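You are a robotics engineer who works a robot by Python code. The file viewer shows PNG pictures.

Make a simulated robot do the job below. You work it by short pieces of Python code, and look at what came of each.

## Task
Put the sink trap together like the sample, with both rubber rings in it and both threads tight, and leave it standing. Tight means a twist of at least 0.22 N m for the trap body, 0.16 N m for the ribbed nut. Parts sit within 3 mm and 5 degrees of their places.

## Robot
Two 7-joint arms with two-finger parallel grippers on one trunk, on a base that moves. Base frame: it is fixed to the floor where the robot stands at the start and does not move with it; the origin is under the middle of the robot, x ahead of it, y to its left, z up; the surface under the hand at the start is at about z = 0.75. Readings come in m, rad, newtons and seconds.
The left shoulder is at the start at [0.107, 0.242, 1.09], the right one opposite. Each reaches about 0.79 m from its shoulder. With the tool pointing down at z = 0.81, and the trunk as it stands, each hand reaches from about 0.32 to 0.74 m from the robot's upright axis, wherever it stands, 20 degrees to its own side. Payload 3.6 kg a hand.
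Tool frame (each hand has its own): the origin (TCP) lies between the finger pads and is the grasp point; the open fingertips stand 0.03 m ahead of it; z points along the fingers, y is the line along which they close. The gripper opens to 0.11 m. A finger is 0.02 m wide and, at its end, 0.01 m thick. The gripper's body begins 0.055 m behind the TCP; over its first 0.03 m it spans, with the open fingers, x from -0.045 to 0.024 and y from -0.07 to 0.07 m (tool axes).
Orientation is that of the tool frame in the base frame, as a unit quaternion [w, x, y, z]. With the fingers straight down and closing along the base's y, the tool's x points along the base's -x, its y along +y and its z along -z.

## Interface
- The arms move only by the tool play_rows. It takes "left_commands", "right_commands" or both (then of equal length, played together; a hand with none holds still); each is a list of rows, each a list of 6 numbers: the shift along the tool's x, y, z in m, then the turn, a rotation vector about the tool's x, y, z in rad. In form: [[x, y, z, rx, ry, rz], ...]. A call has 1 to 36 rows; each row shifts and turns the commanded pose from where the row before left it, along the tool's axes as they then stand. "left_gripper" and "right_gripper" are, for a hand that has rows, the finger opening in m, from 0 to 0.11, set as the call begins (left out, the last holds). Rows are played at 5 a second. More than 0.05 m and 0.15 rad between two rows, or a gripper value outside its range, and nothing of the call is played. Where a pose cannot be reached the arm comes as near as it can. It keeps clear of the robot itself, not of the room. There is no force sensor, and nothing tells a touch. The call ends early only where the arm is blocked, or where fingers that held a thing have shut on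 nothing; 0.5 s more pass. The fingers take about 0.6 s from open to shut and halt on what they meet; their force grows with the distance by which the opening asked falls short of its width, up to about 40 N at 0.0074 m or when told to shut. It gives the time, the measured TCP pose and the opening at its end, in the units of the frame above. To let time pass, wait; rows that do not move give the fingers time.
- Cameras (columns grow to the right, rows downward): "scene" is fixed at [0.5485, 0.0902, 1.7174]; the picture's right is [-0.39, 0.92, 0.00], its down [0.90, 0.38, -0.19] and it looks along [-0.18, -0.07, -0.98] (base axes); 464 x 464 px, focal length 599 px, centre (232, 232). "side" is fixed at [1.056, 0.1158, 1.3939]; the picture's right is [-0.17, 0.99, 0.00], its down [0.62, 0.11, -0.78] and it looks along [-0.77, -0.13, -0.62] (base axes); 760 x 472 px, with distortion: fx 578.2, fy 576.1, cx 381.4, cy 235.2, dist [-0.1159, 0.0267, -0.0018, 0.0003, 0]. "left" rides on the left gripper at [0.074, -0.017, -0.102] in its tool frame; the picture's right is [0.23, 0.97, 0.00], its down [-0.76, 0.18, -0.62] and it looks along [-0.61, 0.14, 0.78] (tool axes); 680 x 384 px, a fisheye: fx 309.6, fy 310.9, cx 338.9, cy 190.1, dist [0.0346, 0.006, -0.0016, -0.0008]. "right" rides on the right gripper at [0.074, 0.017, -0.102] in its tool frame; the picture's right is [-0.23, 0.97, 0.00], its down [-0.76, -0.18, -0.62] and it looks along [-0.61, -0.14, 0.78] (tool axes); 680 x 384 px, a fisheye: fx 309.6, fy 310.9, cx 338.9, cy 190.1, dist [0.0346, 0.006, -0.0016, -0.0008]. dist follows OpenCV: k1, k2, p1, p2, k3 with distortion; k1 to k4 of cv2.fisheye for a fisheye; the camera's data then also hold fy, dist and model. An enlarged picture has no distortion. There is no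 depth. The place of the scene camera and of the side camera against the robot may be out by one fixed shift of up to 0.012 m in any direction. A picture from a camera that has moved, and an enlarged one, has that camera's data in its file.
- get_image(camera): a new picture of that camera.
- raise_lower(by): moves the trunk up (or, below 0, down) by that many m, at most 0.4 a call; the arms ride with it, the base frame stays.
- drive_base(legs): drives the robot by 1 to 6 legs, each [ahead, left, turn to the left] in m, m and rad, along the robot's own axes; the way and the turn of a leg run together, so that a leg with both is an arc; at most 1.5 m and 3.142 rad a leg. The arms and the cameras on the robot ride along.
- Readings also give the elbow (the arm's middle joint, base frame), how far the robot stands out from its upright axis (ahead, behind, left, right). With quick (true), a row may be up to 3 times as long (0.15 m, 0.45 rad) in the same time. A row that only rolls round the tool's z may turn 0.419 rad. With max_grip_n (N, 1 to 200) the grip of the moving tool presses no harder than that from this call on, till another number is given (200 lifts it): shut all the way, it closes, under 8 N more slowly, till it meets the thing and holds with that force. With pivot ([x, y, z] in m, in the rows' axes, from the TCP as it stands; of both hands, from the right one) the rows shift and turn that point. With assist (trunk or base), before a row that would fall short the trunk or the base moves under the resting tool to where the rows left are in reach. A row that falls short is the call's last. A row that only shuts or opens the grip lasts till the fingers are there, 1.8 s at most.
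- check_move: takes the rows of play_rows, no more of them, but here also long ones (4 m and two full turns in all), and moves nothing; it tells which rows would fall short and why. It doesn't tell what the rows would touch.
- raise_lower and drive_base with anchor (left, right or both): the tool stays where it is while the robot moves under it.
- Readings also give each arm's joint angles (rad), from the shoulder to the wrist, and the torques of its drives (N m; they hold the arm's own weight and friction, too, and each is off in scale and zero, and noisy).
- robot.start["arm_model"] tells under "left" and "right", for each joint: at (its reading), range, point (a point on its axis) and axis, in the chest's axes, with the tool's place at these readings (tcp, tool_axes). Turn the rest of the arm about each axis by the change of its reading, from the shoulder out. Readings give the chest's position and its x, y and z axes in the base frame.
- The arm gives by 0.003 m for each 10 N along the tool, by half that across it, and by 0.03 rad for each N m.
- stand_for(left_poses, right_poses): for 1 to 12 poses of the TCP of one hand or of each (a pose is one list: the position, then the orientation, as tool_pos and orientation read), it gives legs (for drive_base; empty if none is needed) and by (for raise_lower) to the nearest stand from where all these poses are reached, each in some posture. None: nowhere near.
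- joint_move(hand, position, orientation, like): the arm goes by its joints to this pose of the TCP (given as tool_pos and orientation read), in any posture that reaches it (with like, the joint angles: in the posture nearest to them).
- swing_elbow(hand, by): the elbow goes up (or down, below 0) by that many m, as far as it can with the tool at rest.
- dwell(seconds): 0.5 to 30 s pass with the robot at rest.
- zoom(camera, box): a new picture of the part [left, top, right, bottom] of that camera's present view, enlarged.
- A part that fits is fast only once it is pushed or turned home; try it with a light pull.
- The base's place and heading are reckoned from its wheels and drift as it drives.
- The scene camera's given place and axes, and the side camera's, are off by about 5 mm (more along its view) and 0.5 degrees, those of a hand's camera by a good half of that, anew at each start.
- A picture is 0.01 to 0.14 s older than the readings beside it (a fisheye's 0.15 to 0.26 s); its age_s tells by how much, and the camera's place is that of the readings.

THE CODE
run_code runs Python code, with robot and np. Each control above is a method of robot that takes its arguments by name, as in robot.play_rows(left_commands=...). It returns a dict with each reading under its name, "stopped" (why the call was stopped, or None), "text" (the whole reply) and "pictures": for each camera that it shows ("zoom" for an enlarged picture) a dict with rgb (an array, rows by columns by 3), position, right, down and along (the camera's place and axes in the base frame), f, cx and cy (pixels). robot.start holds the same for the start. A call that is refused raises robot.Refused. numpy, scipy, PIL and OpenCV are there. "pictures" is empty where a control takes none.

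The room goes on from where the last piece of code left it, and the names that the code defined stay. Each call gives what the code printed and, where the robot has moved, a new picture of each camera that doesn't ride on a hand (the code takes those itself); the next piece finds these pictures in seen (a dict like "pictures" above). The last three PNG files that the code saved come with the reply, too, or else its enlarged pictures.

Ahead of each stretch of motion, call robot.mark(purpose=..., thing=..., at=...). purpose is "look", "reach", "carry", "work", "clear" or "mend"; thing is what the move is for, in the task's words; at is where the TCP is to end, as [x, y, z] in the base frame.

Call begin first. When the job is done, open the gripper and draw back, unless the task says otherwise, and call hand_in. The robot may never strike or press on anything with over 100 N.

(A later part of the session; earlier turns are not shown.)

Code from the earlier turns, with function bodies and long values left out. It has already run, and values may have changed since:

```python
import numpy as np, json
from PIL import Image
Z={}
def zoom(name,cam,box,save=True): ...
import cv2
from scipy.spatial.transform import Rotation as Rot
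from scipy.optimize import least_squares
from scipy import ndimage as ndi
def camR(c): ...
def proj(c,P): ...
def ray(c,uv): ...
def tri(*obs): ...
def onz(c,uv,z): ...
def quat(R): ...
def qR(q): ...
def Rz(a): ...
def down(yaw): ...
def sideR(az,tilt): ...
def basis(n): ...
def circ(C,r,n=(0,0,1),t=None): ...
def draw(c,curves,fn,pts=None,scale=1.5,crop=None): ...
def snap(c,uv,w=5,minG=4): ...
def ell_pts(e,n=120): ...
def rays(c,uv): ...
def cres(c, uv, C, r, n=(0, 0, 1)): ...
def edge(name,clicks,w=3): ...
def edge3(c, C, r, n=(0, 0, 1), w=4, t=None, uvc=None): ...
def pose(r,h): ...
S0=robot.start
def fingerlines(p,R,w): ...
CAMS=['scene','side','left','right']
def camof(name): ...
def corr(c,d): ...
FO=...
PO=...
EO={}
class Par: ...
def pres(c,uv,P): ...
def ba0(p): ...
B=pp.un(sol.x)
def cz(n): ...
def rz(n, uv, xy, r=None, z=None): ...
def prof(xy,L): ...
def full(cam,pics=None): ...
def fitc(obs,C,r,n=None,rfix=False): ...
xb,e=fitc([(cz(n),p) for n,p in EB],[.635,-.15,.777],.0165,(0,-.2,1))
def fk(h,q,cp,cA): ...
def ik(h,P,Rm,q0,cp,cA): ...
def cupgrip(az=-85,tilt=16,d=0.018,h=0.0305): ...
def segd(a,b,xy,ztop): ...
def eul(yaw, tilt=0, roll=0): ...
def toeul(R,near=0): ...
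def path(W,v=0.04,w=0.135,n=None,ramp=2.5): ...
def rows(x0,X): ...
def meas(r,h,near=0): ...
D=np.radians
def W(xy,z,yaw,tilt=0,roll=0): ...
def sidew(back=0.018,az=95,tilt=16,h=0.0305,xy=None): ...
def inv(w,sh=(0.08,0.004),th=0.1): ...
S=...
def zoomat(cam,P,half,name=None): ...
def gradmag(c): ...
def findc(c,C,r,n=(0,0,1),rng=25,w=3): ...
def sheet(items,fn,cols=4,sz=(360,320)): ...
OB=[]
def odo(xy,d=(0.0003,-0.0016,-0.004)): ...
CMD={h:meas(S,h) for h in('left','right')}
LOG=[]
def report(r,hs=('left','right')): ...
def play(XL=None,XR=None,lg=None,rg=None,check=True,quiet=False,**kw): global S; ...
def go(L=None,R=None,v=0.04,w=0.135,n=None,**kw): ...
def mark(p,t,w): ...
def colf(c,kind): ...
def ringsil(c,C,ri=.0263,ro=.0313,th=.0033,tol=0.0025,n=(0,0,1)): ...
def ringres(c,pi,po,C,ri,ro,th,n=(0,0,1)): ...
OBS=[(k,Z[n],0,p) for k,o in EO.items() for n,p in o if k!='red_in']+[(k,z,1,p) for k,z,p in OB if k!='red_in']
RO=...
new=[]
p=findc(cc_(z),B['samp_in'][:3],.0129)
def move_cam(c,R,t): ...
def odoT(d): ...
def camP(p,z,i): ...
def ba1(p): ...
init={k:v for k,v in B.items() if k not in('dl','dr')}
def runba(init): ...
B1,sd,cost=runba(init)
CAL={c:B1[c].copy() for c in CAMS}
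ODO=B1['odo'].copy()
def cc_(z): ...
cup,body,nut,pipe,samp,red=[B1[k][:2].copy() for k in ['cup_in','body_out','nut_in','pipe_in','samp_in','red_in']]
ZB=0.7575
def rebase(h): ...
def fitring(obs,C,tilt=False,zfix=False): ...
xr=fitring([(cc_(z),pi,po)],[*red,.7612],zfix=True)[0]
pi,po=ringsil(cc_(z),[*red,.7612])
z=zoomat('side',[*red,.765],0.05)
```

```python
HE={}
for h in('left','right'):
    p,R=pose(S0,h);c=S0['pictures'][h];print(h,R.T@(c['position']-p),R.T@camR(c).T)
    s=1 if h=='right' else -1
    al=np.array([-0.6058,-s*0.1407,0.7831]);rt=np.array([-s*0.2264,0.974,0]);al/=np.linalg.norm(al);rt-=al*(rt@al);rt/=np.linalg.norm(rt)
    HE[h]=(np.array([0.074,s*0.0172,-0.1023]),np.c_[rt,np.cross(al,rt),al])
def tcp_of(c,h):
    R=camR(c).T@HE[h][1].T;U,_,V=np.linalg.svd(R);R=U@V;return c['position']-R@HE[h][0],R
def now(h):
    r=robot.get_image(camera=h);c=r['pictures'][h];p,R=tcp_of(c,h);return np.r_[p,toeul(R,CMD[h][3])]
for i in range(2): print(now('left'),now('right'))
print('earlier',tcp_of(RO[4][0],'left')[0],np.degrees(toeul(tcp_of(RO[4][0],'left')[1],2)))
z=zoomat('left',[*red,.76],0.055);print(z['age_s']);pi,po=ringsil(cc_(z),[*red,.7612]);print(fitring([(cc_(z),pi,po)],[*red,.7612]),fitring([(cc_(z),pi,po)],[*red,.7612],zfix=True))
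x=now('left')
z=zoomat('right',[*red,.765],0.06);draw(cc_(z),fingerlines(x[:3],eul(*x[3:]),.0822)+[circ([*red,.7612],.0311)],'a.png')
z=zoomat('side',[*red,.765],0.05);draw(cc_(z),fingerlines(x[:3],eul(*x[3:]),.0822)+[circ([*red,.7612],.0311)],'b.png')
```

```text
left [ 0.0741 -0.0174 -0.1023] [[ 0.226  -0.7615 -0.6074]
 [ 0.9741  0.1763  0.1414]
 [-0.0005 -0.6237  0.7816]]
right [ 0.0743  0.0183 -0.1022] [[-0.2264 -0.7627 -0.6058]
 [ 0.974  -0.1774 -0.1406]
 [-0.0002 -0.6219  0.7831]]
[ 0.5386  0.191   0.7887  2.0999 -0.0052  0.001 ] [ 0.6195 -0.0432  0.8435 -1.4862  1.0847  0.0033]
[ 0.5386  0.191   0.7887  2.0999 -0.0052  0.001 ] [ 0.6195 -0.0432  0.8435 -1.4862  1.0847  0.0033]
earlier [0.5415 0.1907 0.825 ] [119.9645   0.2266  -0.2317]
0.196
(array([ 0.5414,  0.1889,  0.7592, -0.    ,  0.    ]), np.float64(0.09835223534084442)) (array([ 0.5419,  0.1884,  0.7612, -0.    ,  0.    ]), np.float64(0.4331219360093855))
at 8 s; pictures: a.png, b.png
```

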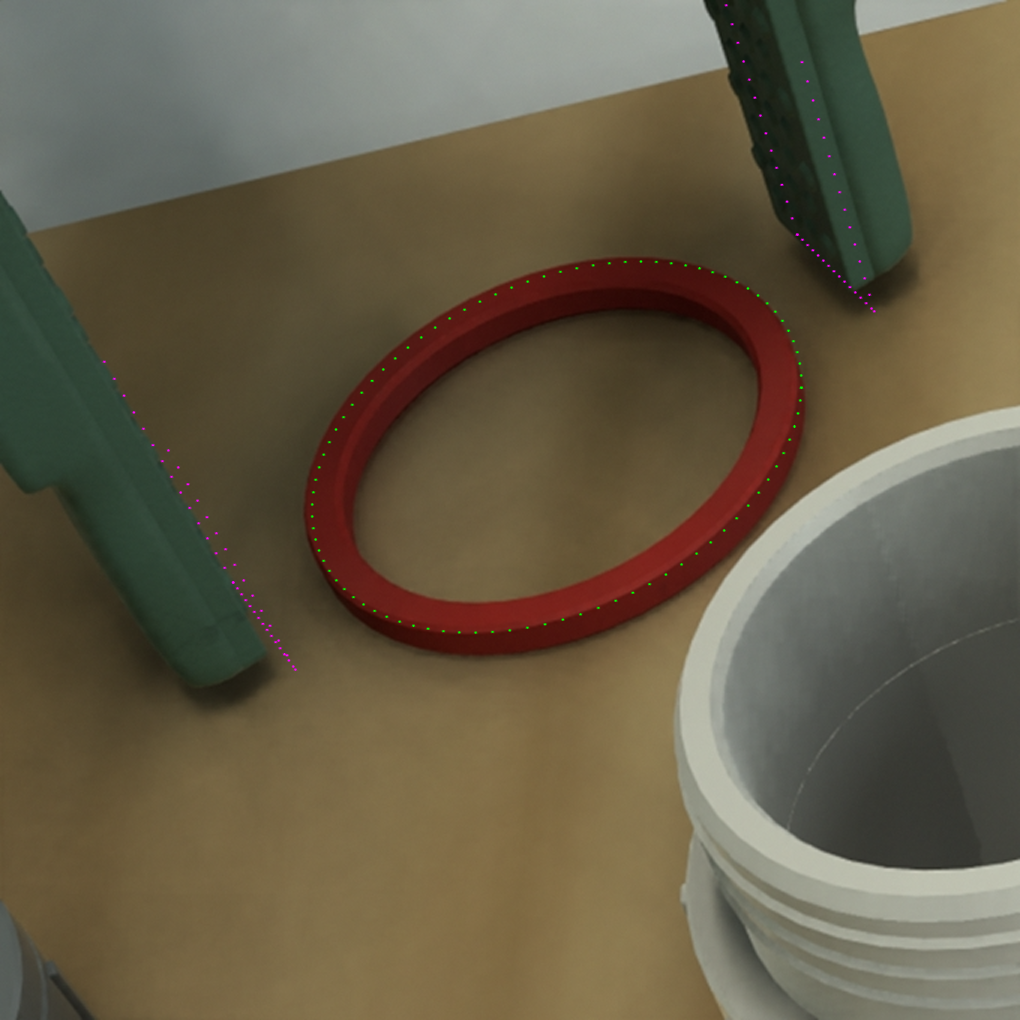

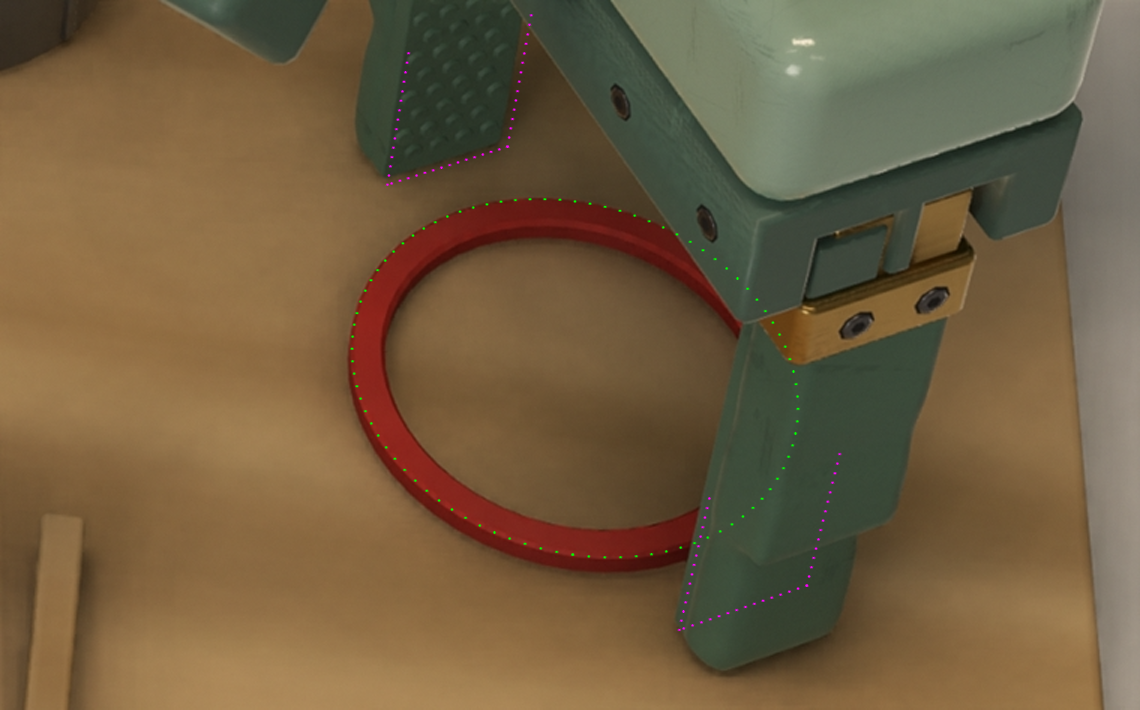

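```python
S=robot.dwell(seconds=0.5);LOG.append(S);report(S)
CP=np.mean([r['chest position'] for r in LOG],0);CA=np.mean([r['chest axes'] for r in LOG],0)
for r in LOG:
    print(r['chest position'],[ (fk(h,r[h+'_joint angles'],CP,CA)[0],np.array(r[h+'_tool_pos'])) for h in('left','right')])
print(now('left'),now('right'))
z=zoomat('left',[*red,.76],0.055);print(z['age_s']);pi,po=ringsil(cc_(z),[*red,.7612]);xr=fitring([(cc_(z),pi,po)],[*red,.7612]);print(xr)
p,R=tcp_of(z,'left');print('ring in tool',R.T@(xr[0][:3]-p))
```

```text
t 8.0 stopped None
  left [0.5375 0.1895 0.7889] [120.4  -0.1   0.1] err mm [-2.4  0.4  0.4] deg [ 0.41 -0.06  0.1 ] w 0.0801
     q [1.384, 0.634, -1.4, 1.909, -2.564, 1.953, -0.536] tq [9.17, 0.59, 5.2, 1.77, 0.02, -0.19, -0.07] elbow [0.3972, 0.4394, 0.9839]
  right [ 0.6188 -0.0426  0.8453] [-85.   62.2  -0. ] err mm [-0.1  0.   0.1] deg [0. 0. 0.] w 0.0903
     q [1.264, 0.824, -1.293, 1.649, -1.201, 0.953, -1.491] tq [13.34, 2.08, 9.66, 2.96, 0.63, -0.02, 0.1] elbow [0.436, -0.4144, 0.9759]
[0.169, 0.0136, 1.0956] [(array([0.5427, 0.1883, 0.8265]), array([0.5434, 0.1879, 0.8273])), (array([ 0.6194, -0.042 ,  0.8437]), array([ 0.6189, -0.0426,  0.8452]))]
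[0.1699, 0.013, 1.0948] [(array([0.5385, 0.1895, 0.7909]), array([0.5375, 0.1895, 0.789 ])), (array([ 0.62  , -0.0423,  0.8459]), array([ 0.6188, -0.0427,  0.8456]))]
[0.17, 0.0131, 1.0948] [(array([0.5383, 0.1903, 0.7908]), array([0.5375, 0.1895, 0.7889])), (array([ 0.6198, -0.0423,  0.8455]), array([ 0.6188, -0.0426,  0.8453]))]
[ 0.5386  0.1911  0.7886  2.0996 -0.0045 -0.0003] [ 0.6195 -0.0431  0.8431 -1.4874  1.0847  0.0047]
0.206
(array([ 0.5417,  0.1891,  0.7615, -0.    ,  0.    ]), np.float64(0.10410774865888107))
ring in tool [ 0.0034 -0.0017  0.0271]
at 8 s; pictures: scene, side, 152_zoom.png
```

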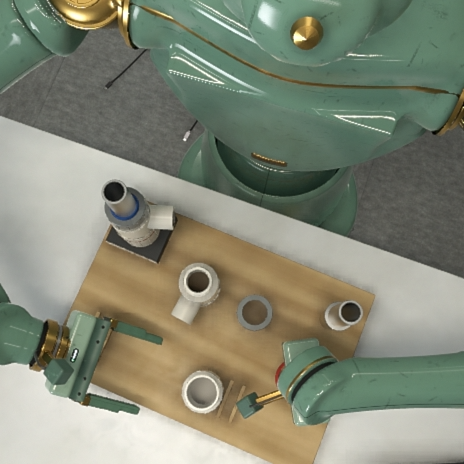

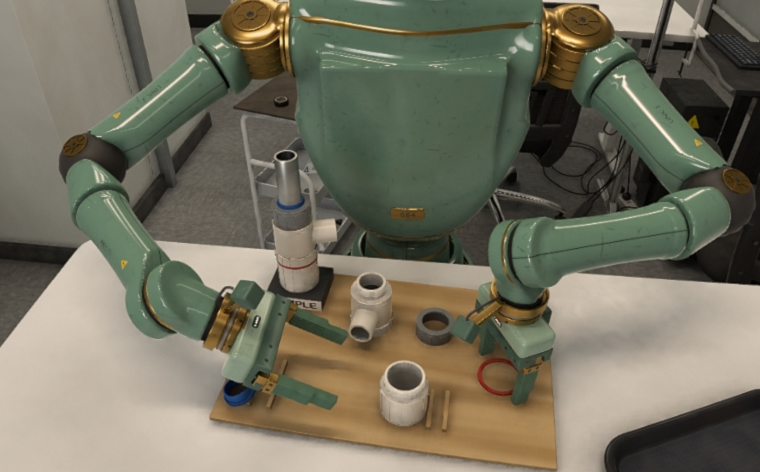

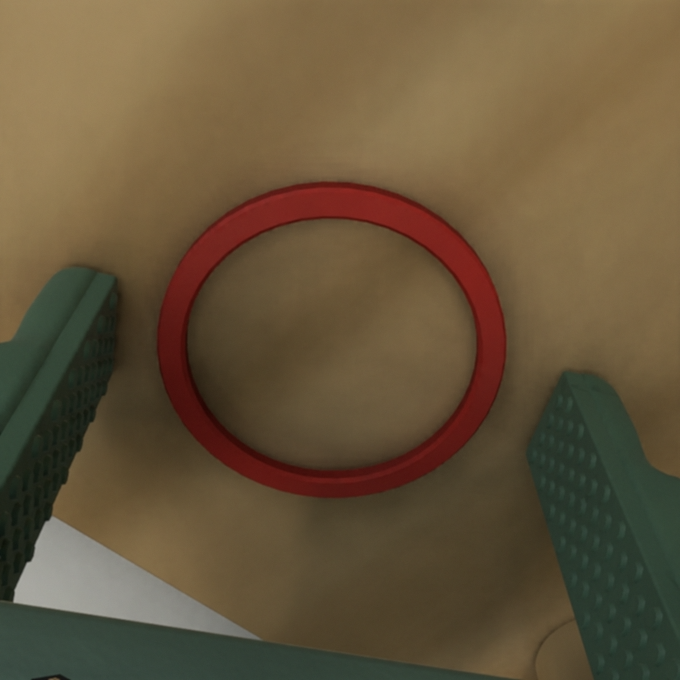

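```python
CMD['left'][:3]=[0.5372,0.1900,0.7878];CMD['left'][3:]=[D(120.2),-0.003,0.002]
CMD['right']=np.r_[0.6195,-0.0429,0.8441,D(-85.05),D(62.15),0.001]
def hold(h,n): return [CMD[h]]*n
play(XL=hold('left',3),lg=0.0,max_grip_n=10,check=False)
def toolcam(z,h=None):
    # the picture's camera in its own hand's tool frame (no reading noise)
    h=z['cam'];o=dict(z);o['position']=HE[h][0].copy();o['right'],o['down'],o['along']=HE[h][1].T
    return corr(o,CALT[h])
def cmdcam(z,x=None):
    x=CMD[z['cam']] if x is None else x
    return move_cam(toolcam(z),eul(*x[3:]),x[:3])
CALT={}
for h in('left','right'):
    p,R=pose(S0,h);c=move_cam(corr(S0['pictures'][h],CAL[h]),R.T,-R.T@p)
    R0=HE[h][1].T;CALT[h]=np.r_[R0@(c['position']-HE[h][0]),Rot.from_matrix(camR(c)@R0.T).as_rotvec()];print(h,CALT[h])
z=zoomat('left',[*red,.76],0.055);c=cmdcam(z);pi,po=ringsil(c,[*red,.7612]);xr=fitring([(c,pi,po)],[*red,.7612],tilt=True);print(xr)
print('ring in tool',eul(*CMD['left'][3:]).T@(xr[0][:3]-CMD['left'][:3]))
```

```text
t 10.0 stopped None
  left [0.5375 0.189  0.7889] [120.2   0.2  -0. ] err mm [ 0.3 -1.   1.1] deg [-0.04  0.33 -0.16] w 0.0613
     q [1.382, 0.634, -1.4, 1.911, -2.562, 1.95, -0.538] tq [8.72, 2.27, 5.05, 1.4, -0.07, 0.14, -0.02] elbow [0.3972, 0.4394, 0.9839]
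left [ 0.0011 -0.0017  0.0036  0.0032  0.0027 -0.001 ]
right [-0.0004  0.0025 -0.0024 -0.0023  0.0007 -0.0002]
(array([ 0.5387,  0.1876,  0.7609, -0.0015, -0.0003]), np.float64(0.11383274532229691))
ring in tool [ 0.0029 -0.      0.0269]
at 10 s; pictures: scene, side, 156_zoom.png
```

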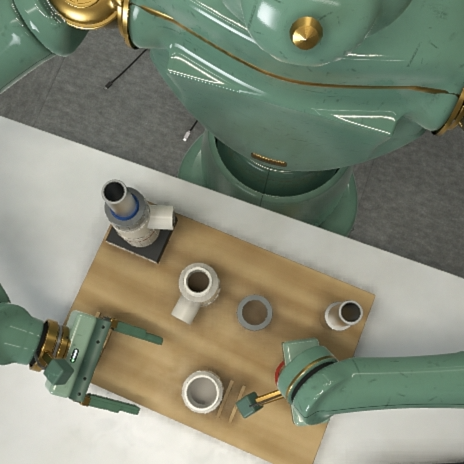

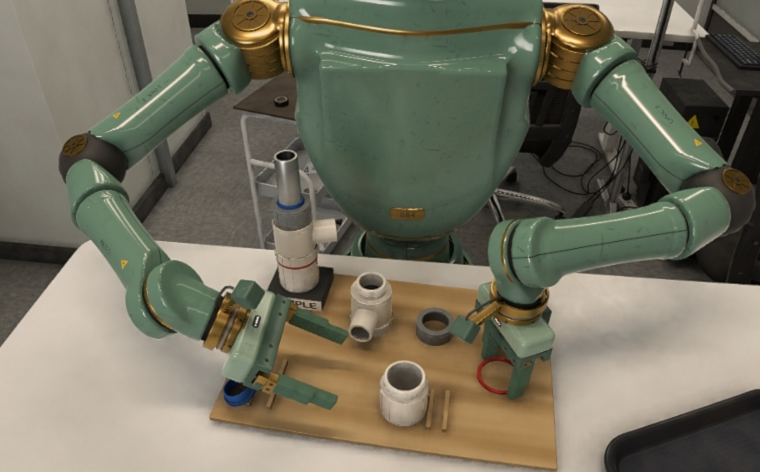

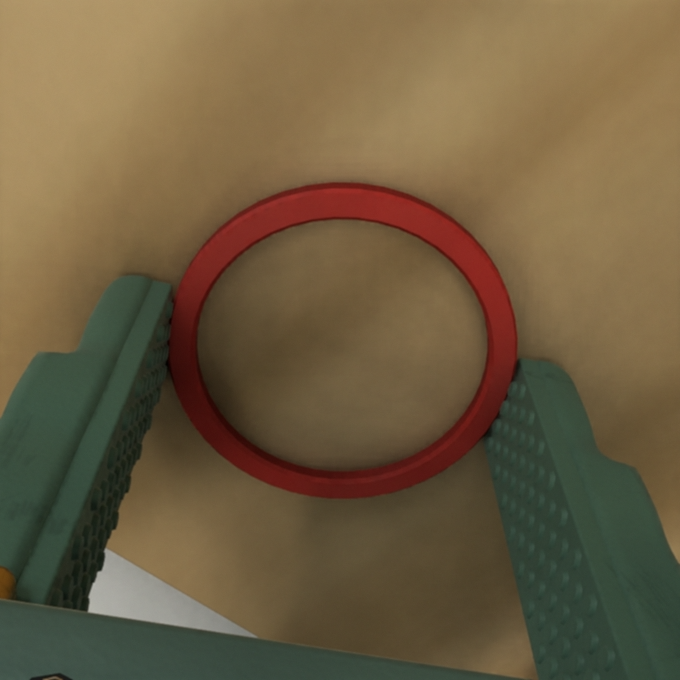

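```python
def at(P,off,yaw,tilt=0,roll=0):
    # TCP pose that puts the tool-frame point off at P
    R=eul(D(yaw),D(tilt),D(roll));return np.r_[np.array(P)-R@np.array(off),D(yaw),D(tilt),D(roll)]
def go(L=None,R=None,v=0.04,w=0.135,n=None,rest=1,**kw):
    Ws={h:[CMD[h]]+list(x) for h,x in(('left',L),('right',R)) if x is not None}
    n=max(len(path(x,v,w,n)) for x in Ws.values())
    X={h:path(x,v,w,n) for h,x in Ws.items()}
    X={h:np.vstack([x]+[x[-1:]]*rest) for h,x in X.items()}
    return play(X.get('left'),X.get('right'),**kw)
def totool(h,P): return eul(*CMD[h][3:]).T@(np.array(P)-CMD[h][:3])
def toworld(h,p): return CMD[h][:3]+eul(*CMD[h][3:])@np.array(p)
offr=np.array([0.0029,0,0.0269])
mark('carry','red rubber ring',at([*cup,.8125],offr,150))
go(L=[at([red[0]+.003,red[1]-.006,.805],offr,124),at([cup[0]-.03,cup[1]+.055,.846],offr,140),at([*cup,.834],offr,150)],v=0.03)
def ringcup():
    z=zoomat('left',[*cup,.828],0.05);c=cmdcam(z);C=toworld('left',offr);pi,po=ringsil(c,C);xr=fitring([(c,pi,po)],C,tilt=True);print('ring',xr,totool('left',xr[0][:3]))
    draw(c,[circ([*cup,.824],.0221),circ([*cup,.824],.0251)],'a.png',pts=np.vstack([pi,po]))
    z2=zoomat('right',[*cup,.828],0.05);c2=cmdcam(z2);draw(c2,[circ([*cup,.824],.0221),circ(xr[0][:3],.0311)],'b.png')
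    z3=zoomat('side',[*cup,.828],0.05);c3=cc_(z3);draw(c3,[circ([*cup,.824],.0221),circ(xr[0][:3],.0311)],'c.png')
    return c,c2,c3,xr[0]
c,c2,c3,xr=ringcup()
```

```text
t 12.2 stopped None
  left [0.6065 0.0633 0.86  ] [150.1  -0.2   0.2] err mm [-1.  -1.9 -0.9] deg [ 0.09 -0.17  0.19] w 0.0613
     q [1.6, 0.187, -1.407, 1.471, -2.489, 2.061, -0.059] tq [11.73, -0.24, 6.36, 1.75, -0.03, -0.09, -0.06] elbow [0.4676, 0.3137, 1.0309]
ring (array([ 0.6101,  0.0637,  0.8339, -0.0017,  0.0015]), np.float64(0.09323796382992028)) [ 0.0029 -0.      0.027 ]
at 12 s; pictures: scene, side, a.png, b.png, c.png
```

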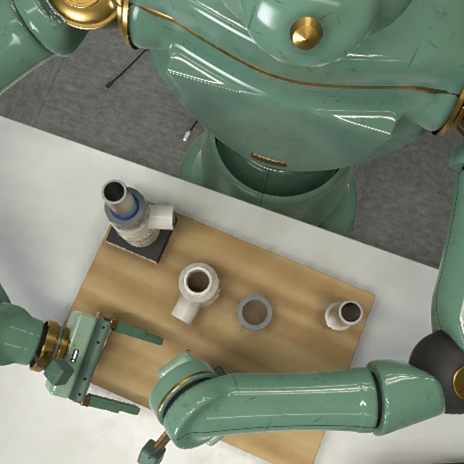

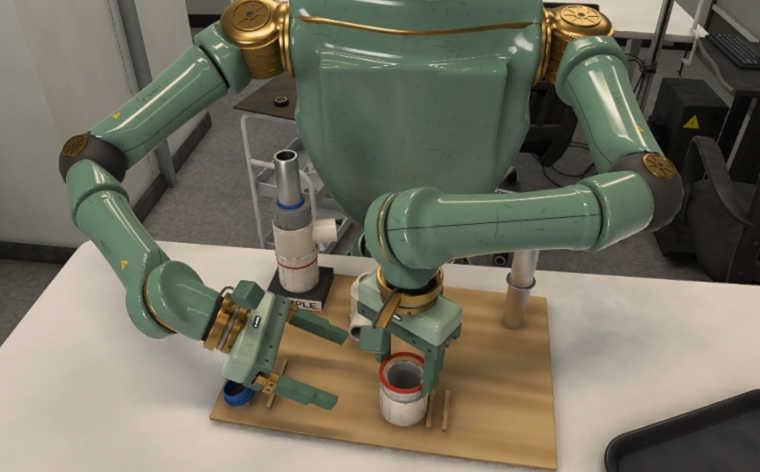

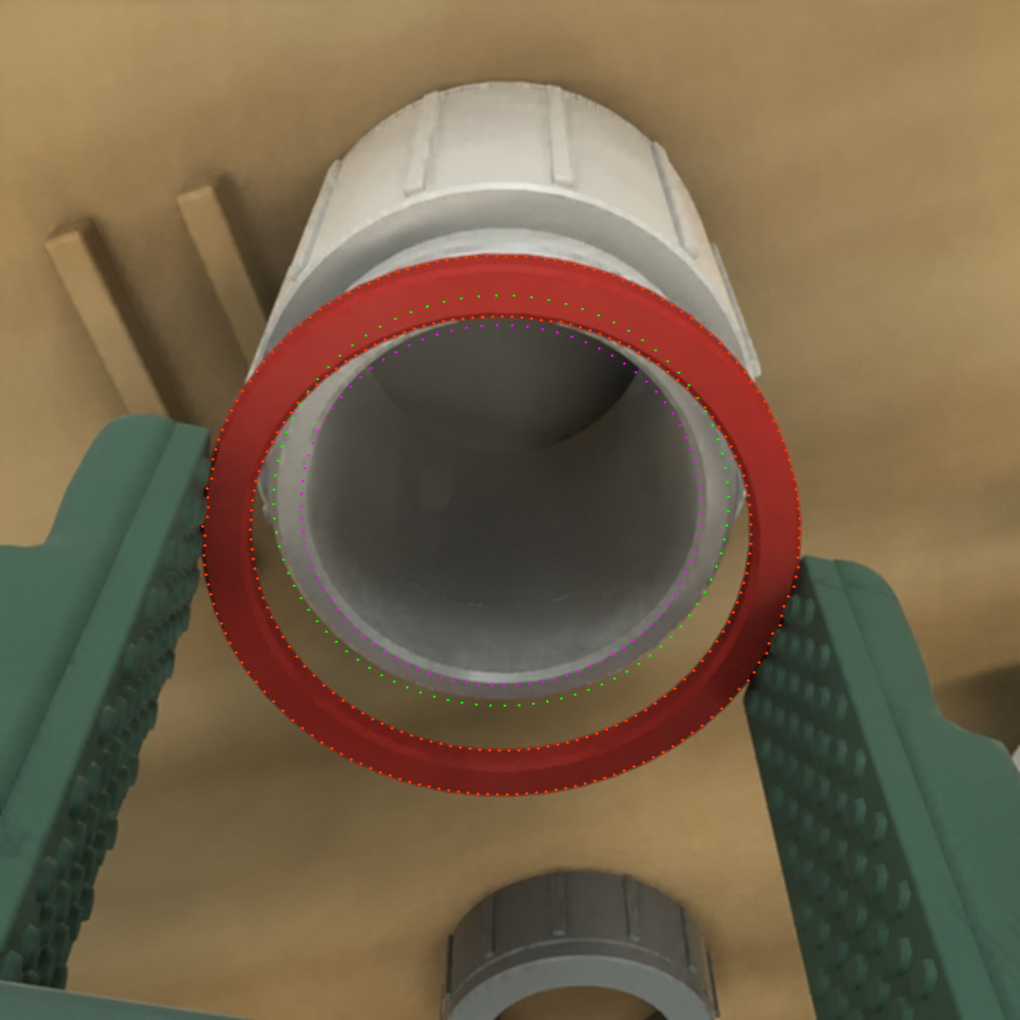

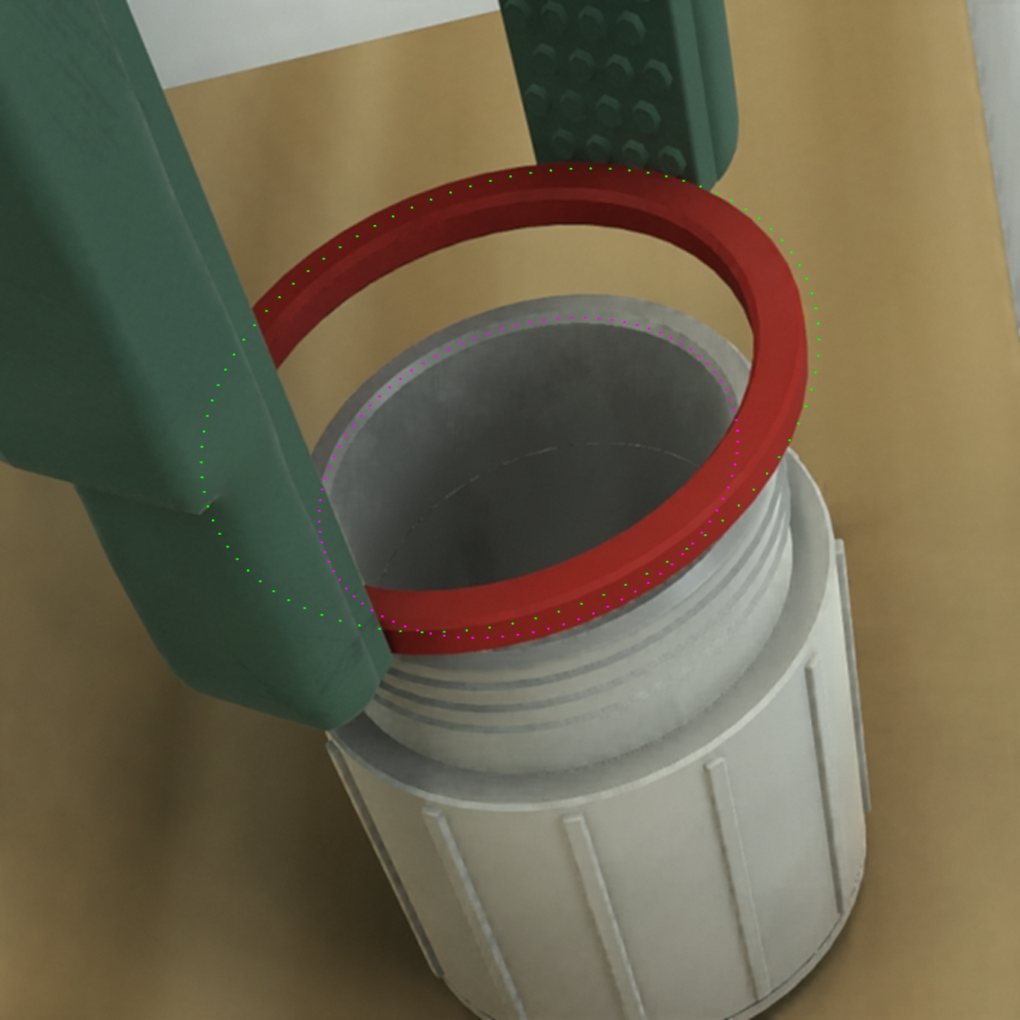

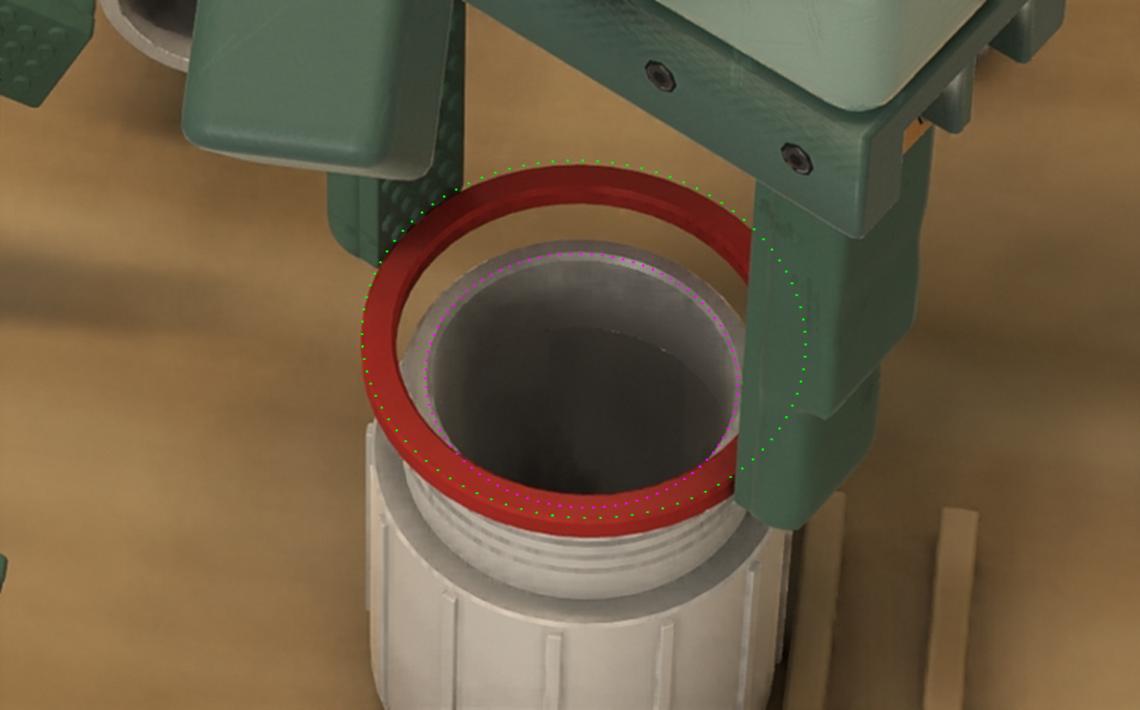

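```python
def arc(c,C,r,a0,a1,w=5,n=(0,0,1),shift=(0,0),minG=2):
    # edge points near the part of a circle between angles a0..a1 (deg, 0 = toward the camera)
    u,v,nn=basis(n);d=c['position']-np.array(C);b=np.arctan2(d@v,d@u)
    return snap(c,proj(c,circ(C,r,n,b+D(np.linspace(a0,a1,int((a1-a0)/2.5)))))+shift,w,minG)
C=xr[:3]
o=[(k,*ringsil(k,C,tol=0.001)) for k in (c2,c3)]
xt,e=fitring(o,C);print('ring by right+side',xt,e)
oc=[(c2,arc(c2,[*cup,.824],.0251,125,235,6)),(c3,arc(c3,[*cup,.824],.0251,115,245,5))]
print('cup by right+side',fitc(oc,[*cup,.824],.0251,rfix=True))
pl=arc(c,[*cup,.824],.0251,95,265,5,shift=(0,-4))
for zz in (.824,.825):
    s=least_squares(lambda x:cres(c,pl,[*x[:2],zz],x[2])*1000,[*cup,.0251],loss='soft_l1',f_scale=.1,x_scale=.001);print('cup by left',zz,s.x,s.cost)
print(cup)
```

```text
ring by right+side [ 0.6106  0.0641  0.834  -0.      0.    ] 0.9971938328597957
cup by right+side (array([0.6104, 0.0642, 0.824 , 0.0251]), np.float64(0.0752381393697499))
cup by left 0.824 [0.6114 0.0632 0.0255] 0.2343021159182254
cup by left 0.825 [0.6119 0.063  0.0253] 0.2317791399699986
[0.61   0.0637]
at 12 s; pictures: none, as the robot has not moved
```

```python
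S=robot.dwell(seconds=0.5);report(S,('left',))
c,c2,c3,xr=ringcup()
C=xr[:3]
o=[(k,*ringsil(k,C,tol=0.001)) for k in (c2,c3)]
xt,e=fitring(o,C);print('ring by right+side',xt,e)
pl=arc(c,[*cup,.824],.0251,95,265,6)
s=least_squares(lambda x:cres(c,pl,[*x[:2],.824],x[2])*1000,[*cup,.0251],loss='soft_l1',f_scale=.1,x_scale=.001);print('cup by left',s.x,s.cost)
import os;os.remove('c.png')
```

```text
t 12.7 stopped None
  left [0.6065 0.0635 0.8601] [150.   -0.1   0.1] err mm [-1.  -1.7 -0.8] deg [-0.02 -0.14  0.08] w 0.0613
     q [1.599, 0.188, -1.407, 1.475, -2.491, 2.059, -0.059] tq [12.08, -0.64, 6.43, 1.64, 0.05, -0.03, -0.1] elbow [0.4673, 0.3157, 1.0267]
ring (array([ 0.6101,  0.0637,  0.834 , -0.0014,  0.001 ]), np.float64(0.0903412836833621)) [ 0.0029 -0.      0.0269]
ring by right+side [ 0.6094  0.0635  0.832  -0.     -0.    ] 0.6781979138979108
cup by left [0.6099 0.0645 0.0253] 0.3510196284598521
at 13 s; pictures: scene, side, a.png, b.png
```

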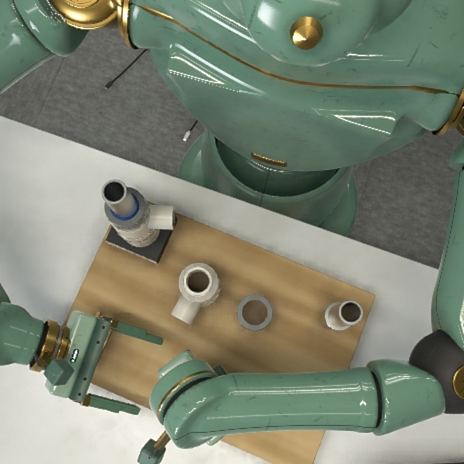

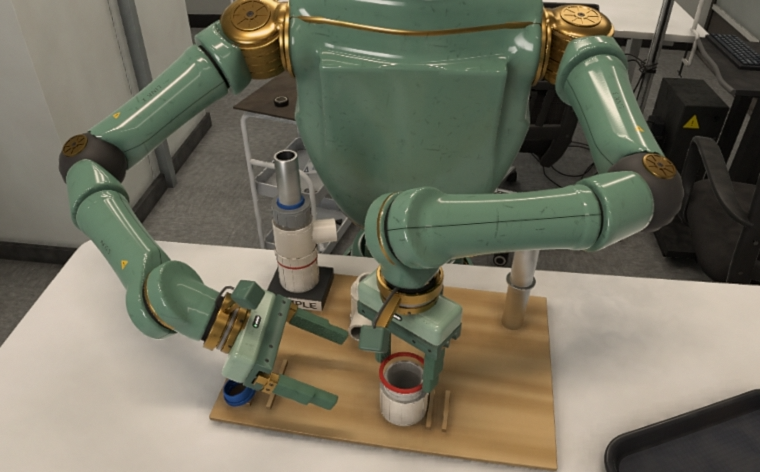

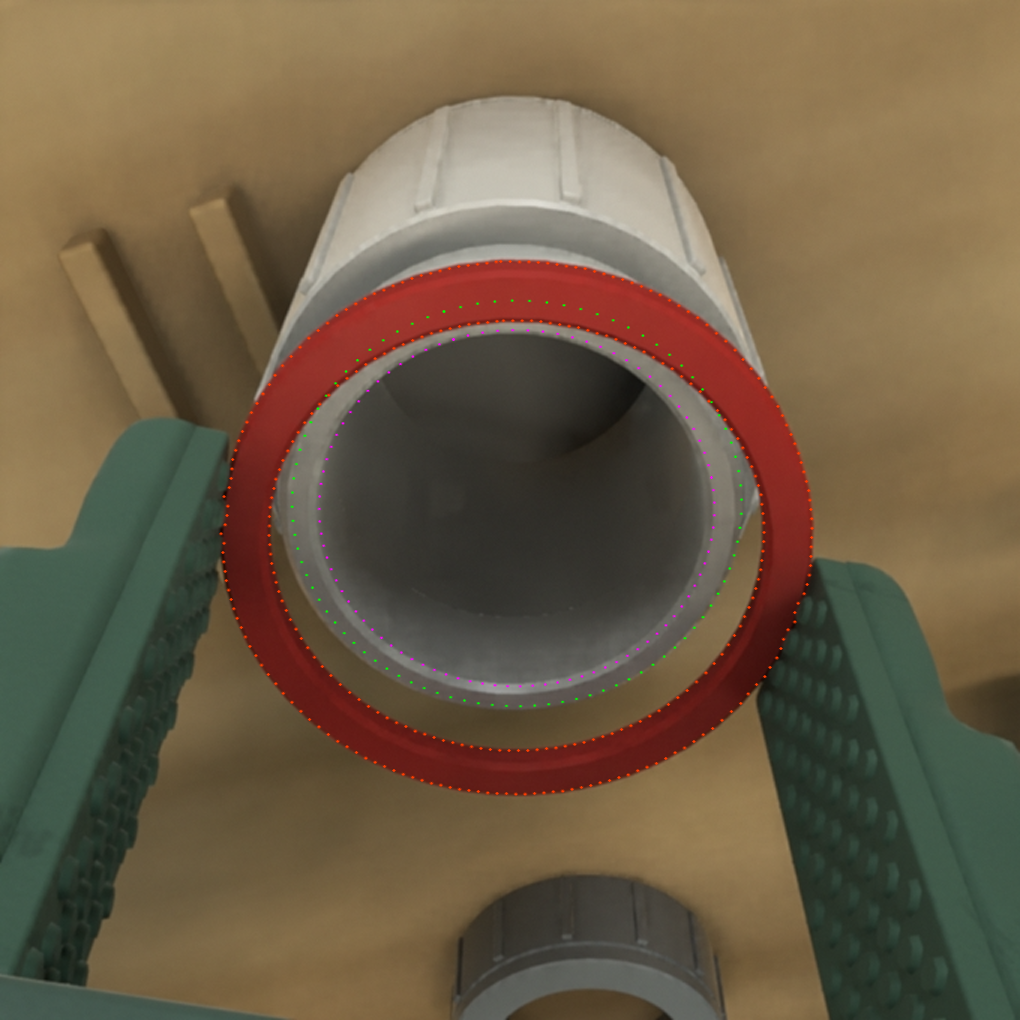

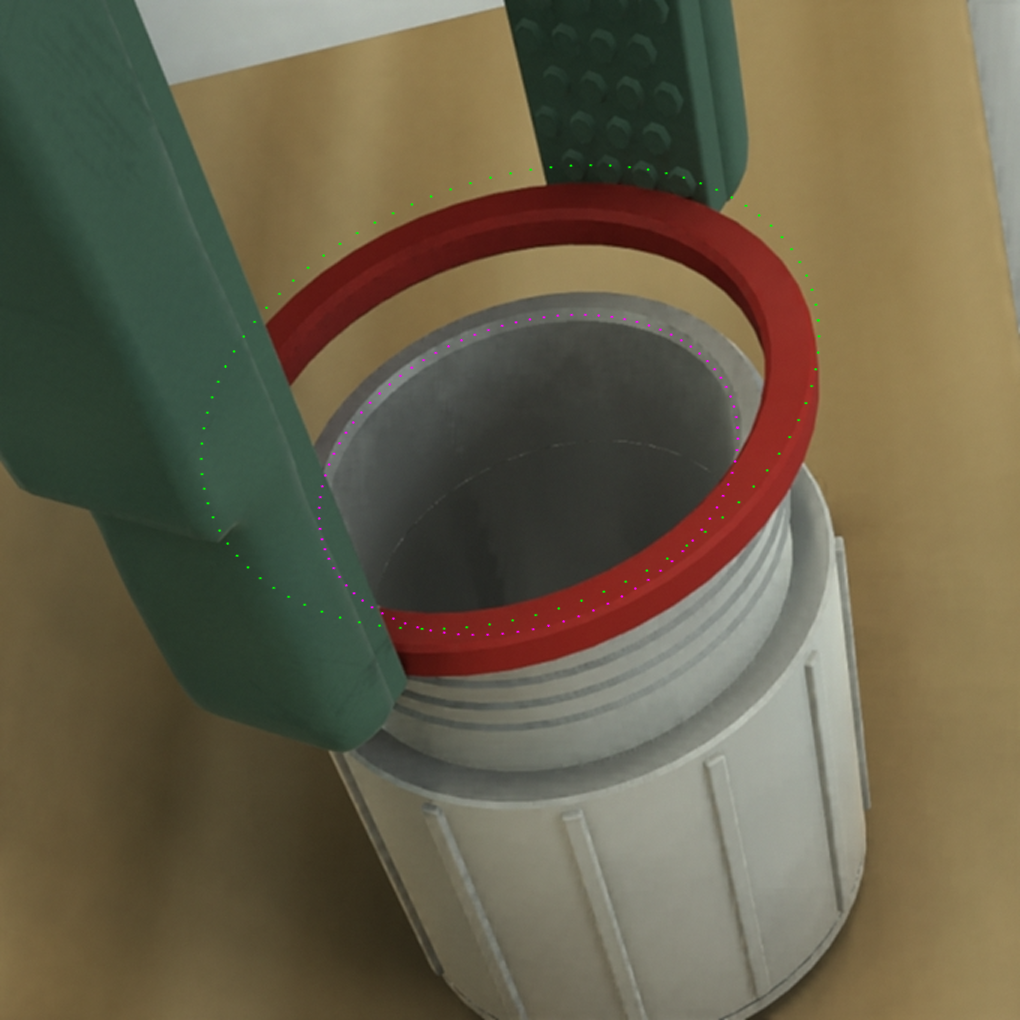

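```python
CMD['left'][:3]+=[-.0006,-.0003,-.0017];cup=np.array([.6102,.0640])
go(L=[at([*cup,.828],offr,150),at([*cup,.8128],offr,150)],v=0.005,rest=2)
c,c2,c3,xr=ringcup()
```

```text
t 14.6 stopped None
  left [0.6094 0.0649 0.8398] [150.   -0.1   0.1] err mm [ 1.7 -0.5  0.1] deg [-0.02 -0.14  0.08] w 0.0613
     q [1.564, 0.187, -1.419, 1.457, -2.503, 2.021, -0.052] tq [12.16, -1.81, 6.32, 1.5, 0.02, 0.04, -0.09] elbow [0.4648, 0.3167, 1.0153]
ring (array([ 0.6104,  0.064 ,  0.8142,  0.0264, -0.0131]), np.float64(1.0227982301018315)) [ 0.0031 -0.0001  0.0255]
at 15 s; pictures: scene, side, a.png, b.png, c.png
```

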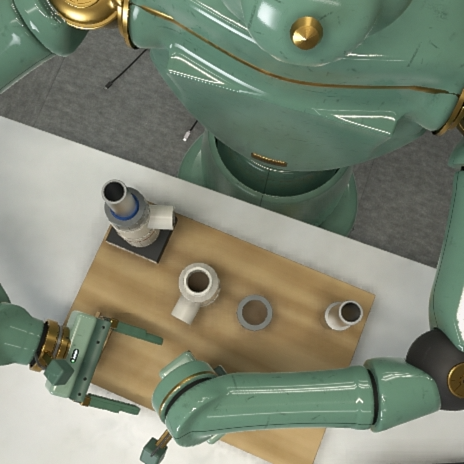

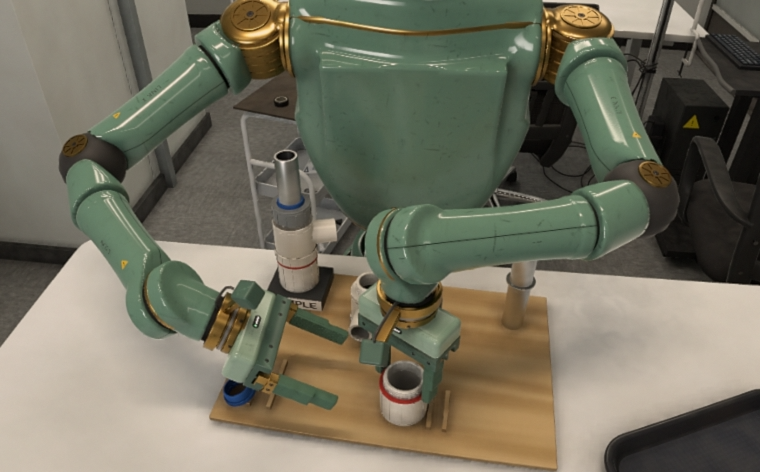

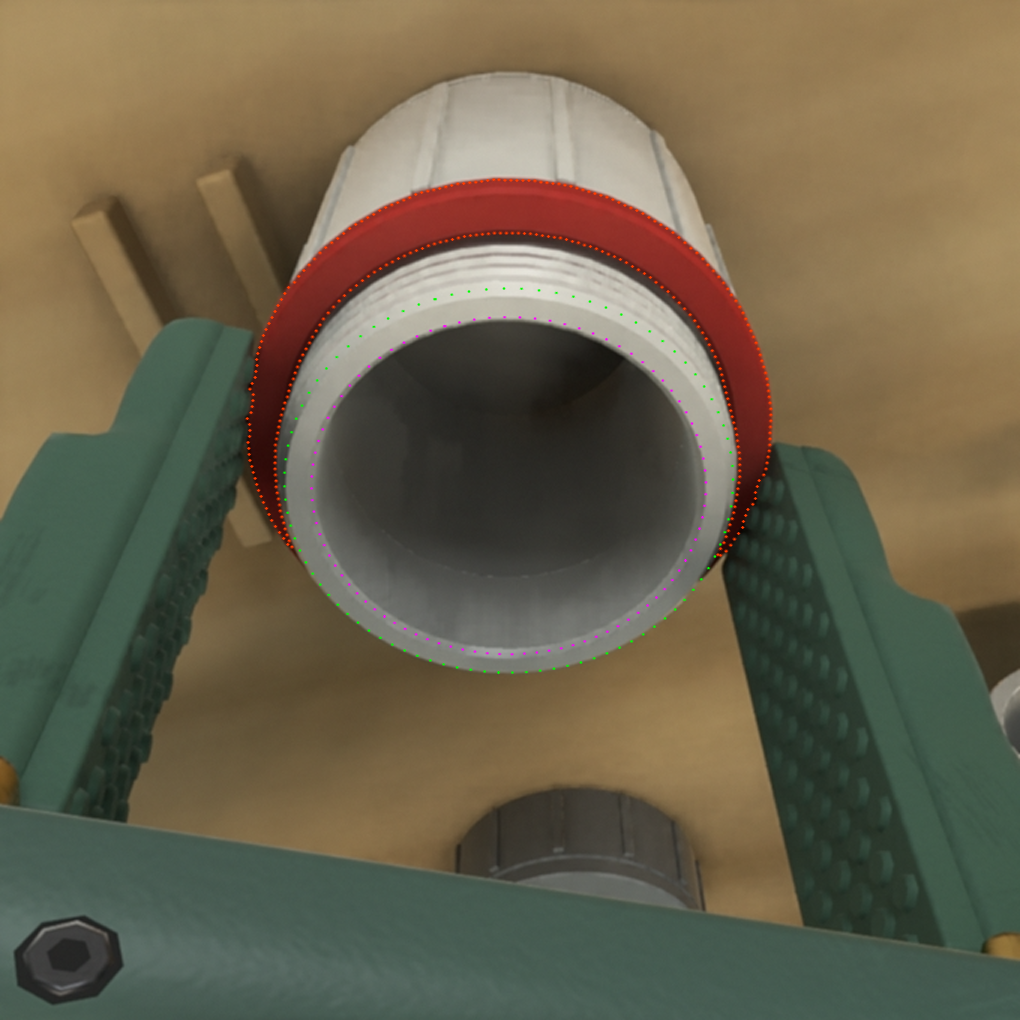

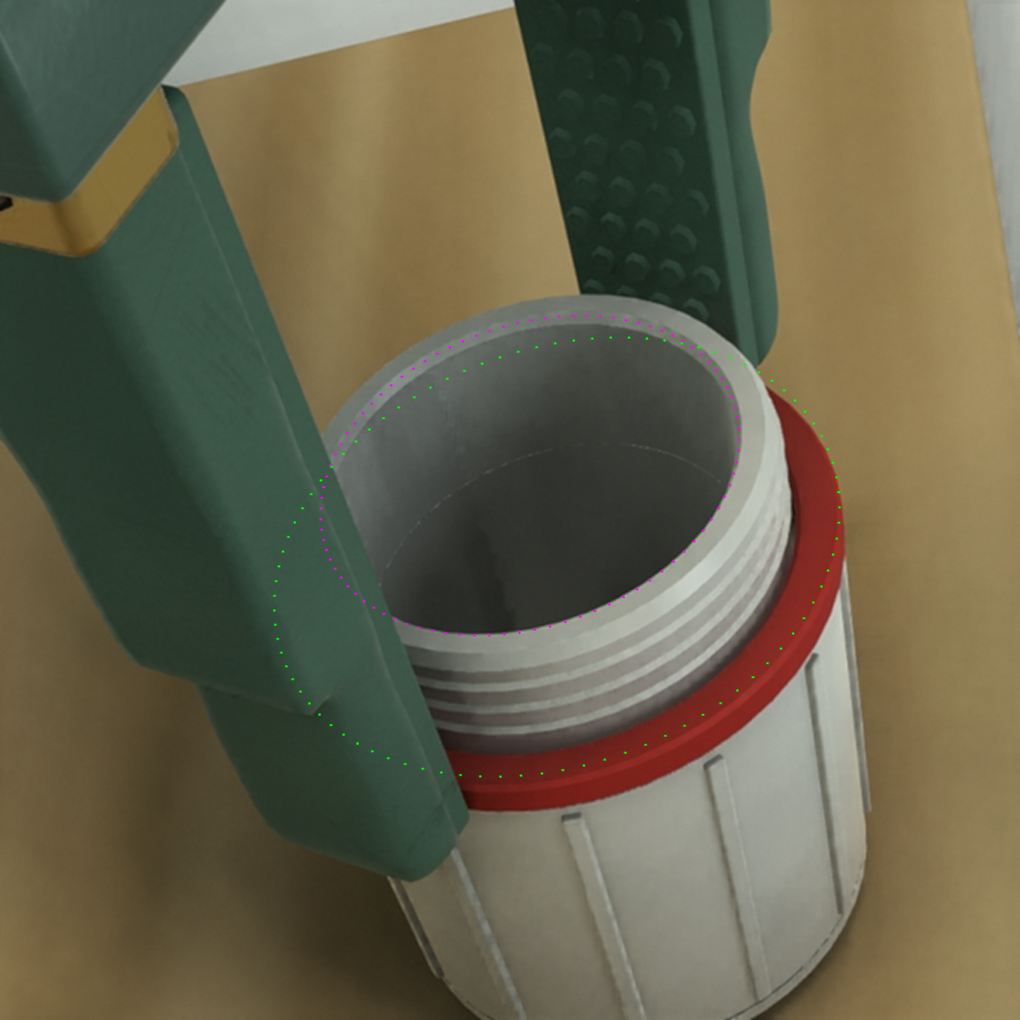

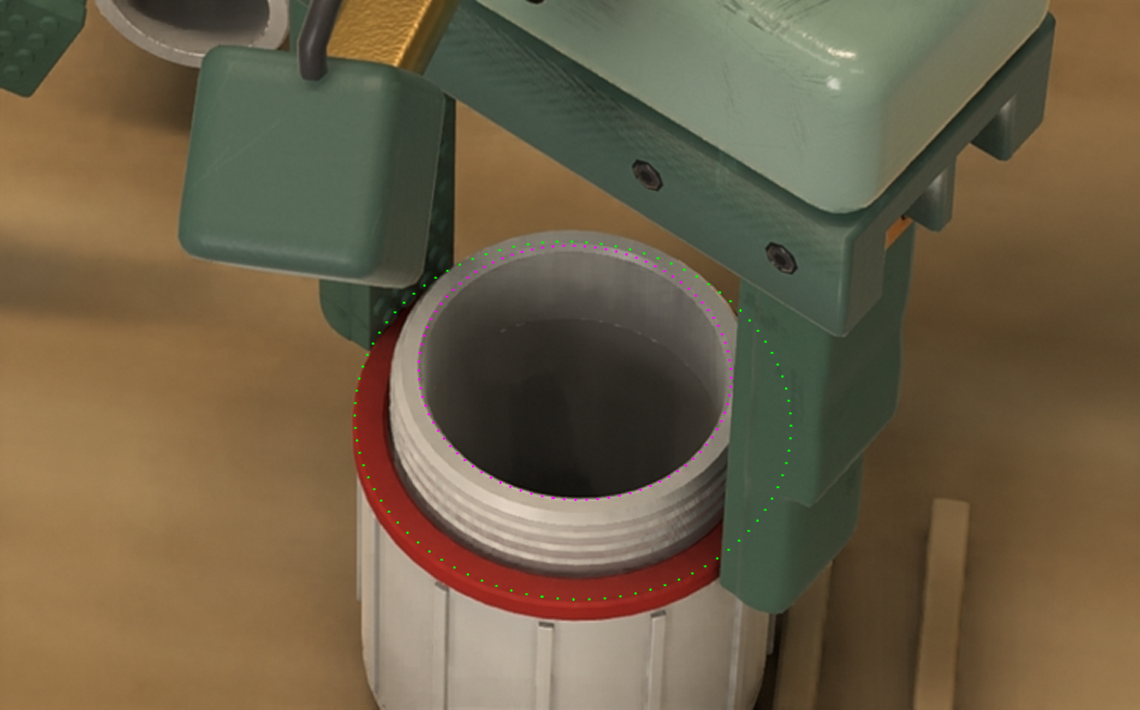

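```python
from scipy.spatial import cKDTree
def boxp(lo,hi,s=0.006):
    g=np.stack(np.meshgrid(*[np.linspace(a,b,max(2,int(abs(b-a)/s)+1)) for a,b in zip(lo,hi)],indexing='ij'),-1)
    m=np.zeros(g.shape[:3],bool);m[[0,-1]]=1;m[:,[0,-1]]=1;m[:,:,[0,-1]]=1;return g[m]
def sph(c,r,n=250):
    i=np.arange(n)+.5;ph=np.arccos(1-2*i/n);th=np.pi*(1+5**.5)*i;return np.array(c)+r*np.c_[np.cos(th)*np.sin(ph),np.sin(th)*np.sin(ph),np.cos(ph)]
def handpts(h,w):
    s=1 if h=='right' else -1;P=[]
    for k in(-1,1): P+=[boxp((-.01,k*w/2,.008),(.01,k*(w/2+.011),.03)),boxp((-.012,k*w/2,-.055),(.012,k*(w/2+.016),.008))]
    P+=[boxp((-.024,-.064,-.11),(.024,.064,-.055)),boxp((-.045,-.02,-.105),(-.02,.02,-.055)),sph((.083,s*.019,-.114),.026),sph((0,0,-.19),.048,500)]
    P+=[circ((0,0,z),.04)[::4] for z in(-.115,-.13,-.15)]
    return np.vstack(P)
def cyl(P,a,b,r):
    a=np.array(a);b=np.array(b);L=np.linalg.norm(b-a);u=(b-a)/L;t=(P-a)@u;rad=np.linalg.norm(P-a-np.outer(t,u),axis=1)-r;ax=np.maximum(-t,t-L)
    return np.min(np.where((rad<0)&(ax<0),np.maximum(rad,ax),np.hypot(np.maximum(rad,0),np.maximum(ax,0))))
def vc(xy,z0,z1,r): return ([*xy,z0],[*xy,z1],r)
def spout(xy,z,a): return ([*xy,z],[xy[0]+.0605*np.cos(D(a)),xy[1]+.0605*np.sin(D(a)),z],.016)
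Ro,to=odoT(ODO);blue=Ro@xb[:3]+to
SC={'sample':[vc(samp,.75,.93,.031),vc(samp,.9,1.005,.016),spout(samp,.873,112),vc(samp,.75,.78,.064)],'cup':[vc(cup,ZB,.8125,.0315),vc(cup,ZB,.824,.026)],
'body':[vc(body,ZB,.824,.0295),vc(body,ZB,.84,.022),spout(body,.796,-4.7)],'nut':[vc(nut,ZB,.7816,.028)],'pipe':[vc(pipe,ZB,.932,.016),vc(pipe,.844,.847,.021)],'blue':[vc(blue[:2]+[0,.002],ZB,.783,.022)],'board':[vc((.5,0),.5,ZB,1.)]}
def clear(XL=None,XR=None,wl=.08,wr=.09,skip=()):
    n=len(XL if XL is not None else XR);X={'left':XL if XL is not None else [CMD['left']]*n,'right':XR if XR is not None else [CMD['right']]*n}
    HP={'left':handpts('left',wl),'right':handpts('right',wr)};out={}
    for i in range(n):
        P={h:X[h][i][:3]+HP[h]@eul(*X[h][i][3:]).T for h in X}
        d={'hands':cKDTree(P['left']).query(P['right'])[0].min()}
        for h in X:
            if (XL if h=='left' else XR) is None: continue
            for k,v in SC.items():
                if k not in skip: d[h[0]+':'+k]=min(cyl(P[h],*q) for q in v)
        for k,v in d.items():
            if k not in out or v<out[k][0]: out[k]=(v,i)
    print(n,'rows',{k:(round(float(v)*1000),i) for k,(v,i) in out.items() if v<0.06})
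    return min(v for v,i in out.values())
def seq(*parts): return np.vstack([np.atleast_2d(np.array(p)) for p in parts if len(p)])
def pad(X,n): return np.vstack([X]+[X[-1:]]*(n-len(X)))
x=CMD['left'];gb=W(body,.832,205)
XL=seq([x],path([x,np.r_[x[0]-.003,x[1],.872,D(154),0,0],W((.54,.04),.90,178),W(body+[.002,.001],.878,203),gb],v=0.03))
gr=sidew(.02,95,18,.029)
XR=seq(hold('right',5),path([CMD['right'],sidew(.06,95,20.5,.029),gr],v=0.02))
n=max(len(XL),len(XR))+2;XL,XR=pad(XL,n),pad(XR,n)
clear(XL,XR,.078,.09)
print(robot.check_move(left_commands=rows(CMD['left'],XL),right_commands=rows(CMD['right'],XR))['text'])
# later turning above the held cup
XT=path([gb,W(body,.89,225),W(cup,.905,320),W(cup,.887,320),W(cup,.887,-10)],v=.08,w=.45);print(len(XT))
clear(XT,[gr]*len(XT),.06,.062,skip=('body','cup'))
A=seq(XL[1::2],XT);Bq=pad(seq(XR[1::2],[gr]),len(A))
print(robot.check_move(left_commands=rows(CMD['left'],A),right_commands=rows(CMD['right'],Bq))['text'])
```

```text
15 rows {'hands': (31, 4), 'l:sample': (35, 12), 'l:cup': (8, 0), 'l:body': (10, 12), 'l:nut': (29, 12), 'l:board': (44, 12), 'r:cup': (14, 12), 'r:body': (27, 12), 'r:nut': (57, 12), 'r:blue': (20, 12), 'r:board': (9, 12)}
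every row is in reach
20
20 rows {'hands': (24, 9), 'l:sample': (45, 0), 'l:nut': (52, 0), 'r:blue': (20, 0), 'r:board': (9, 0)}
every row is in reach
at 15 s; pictures: scene, side
```

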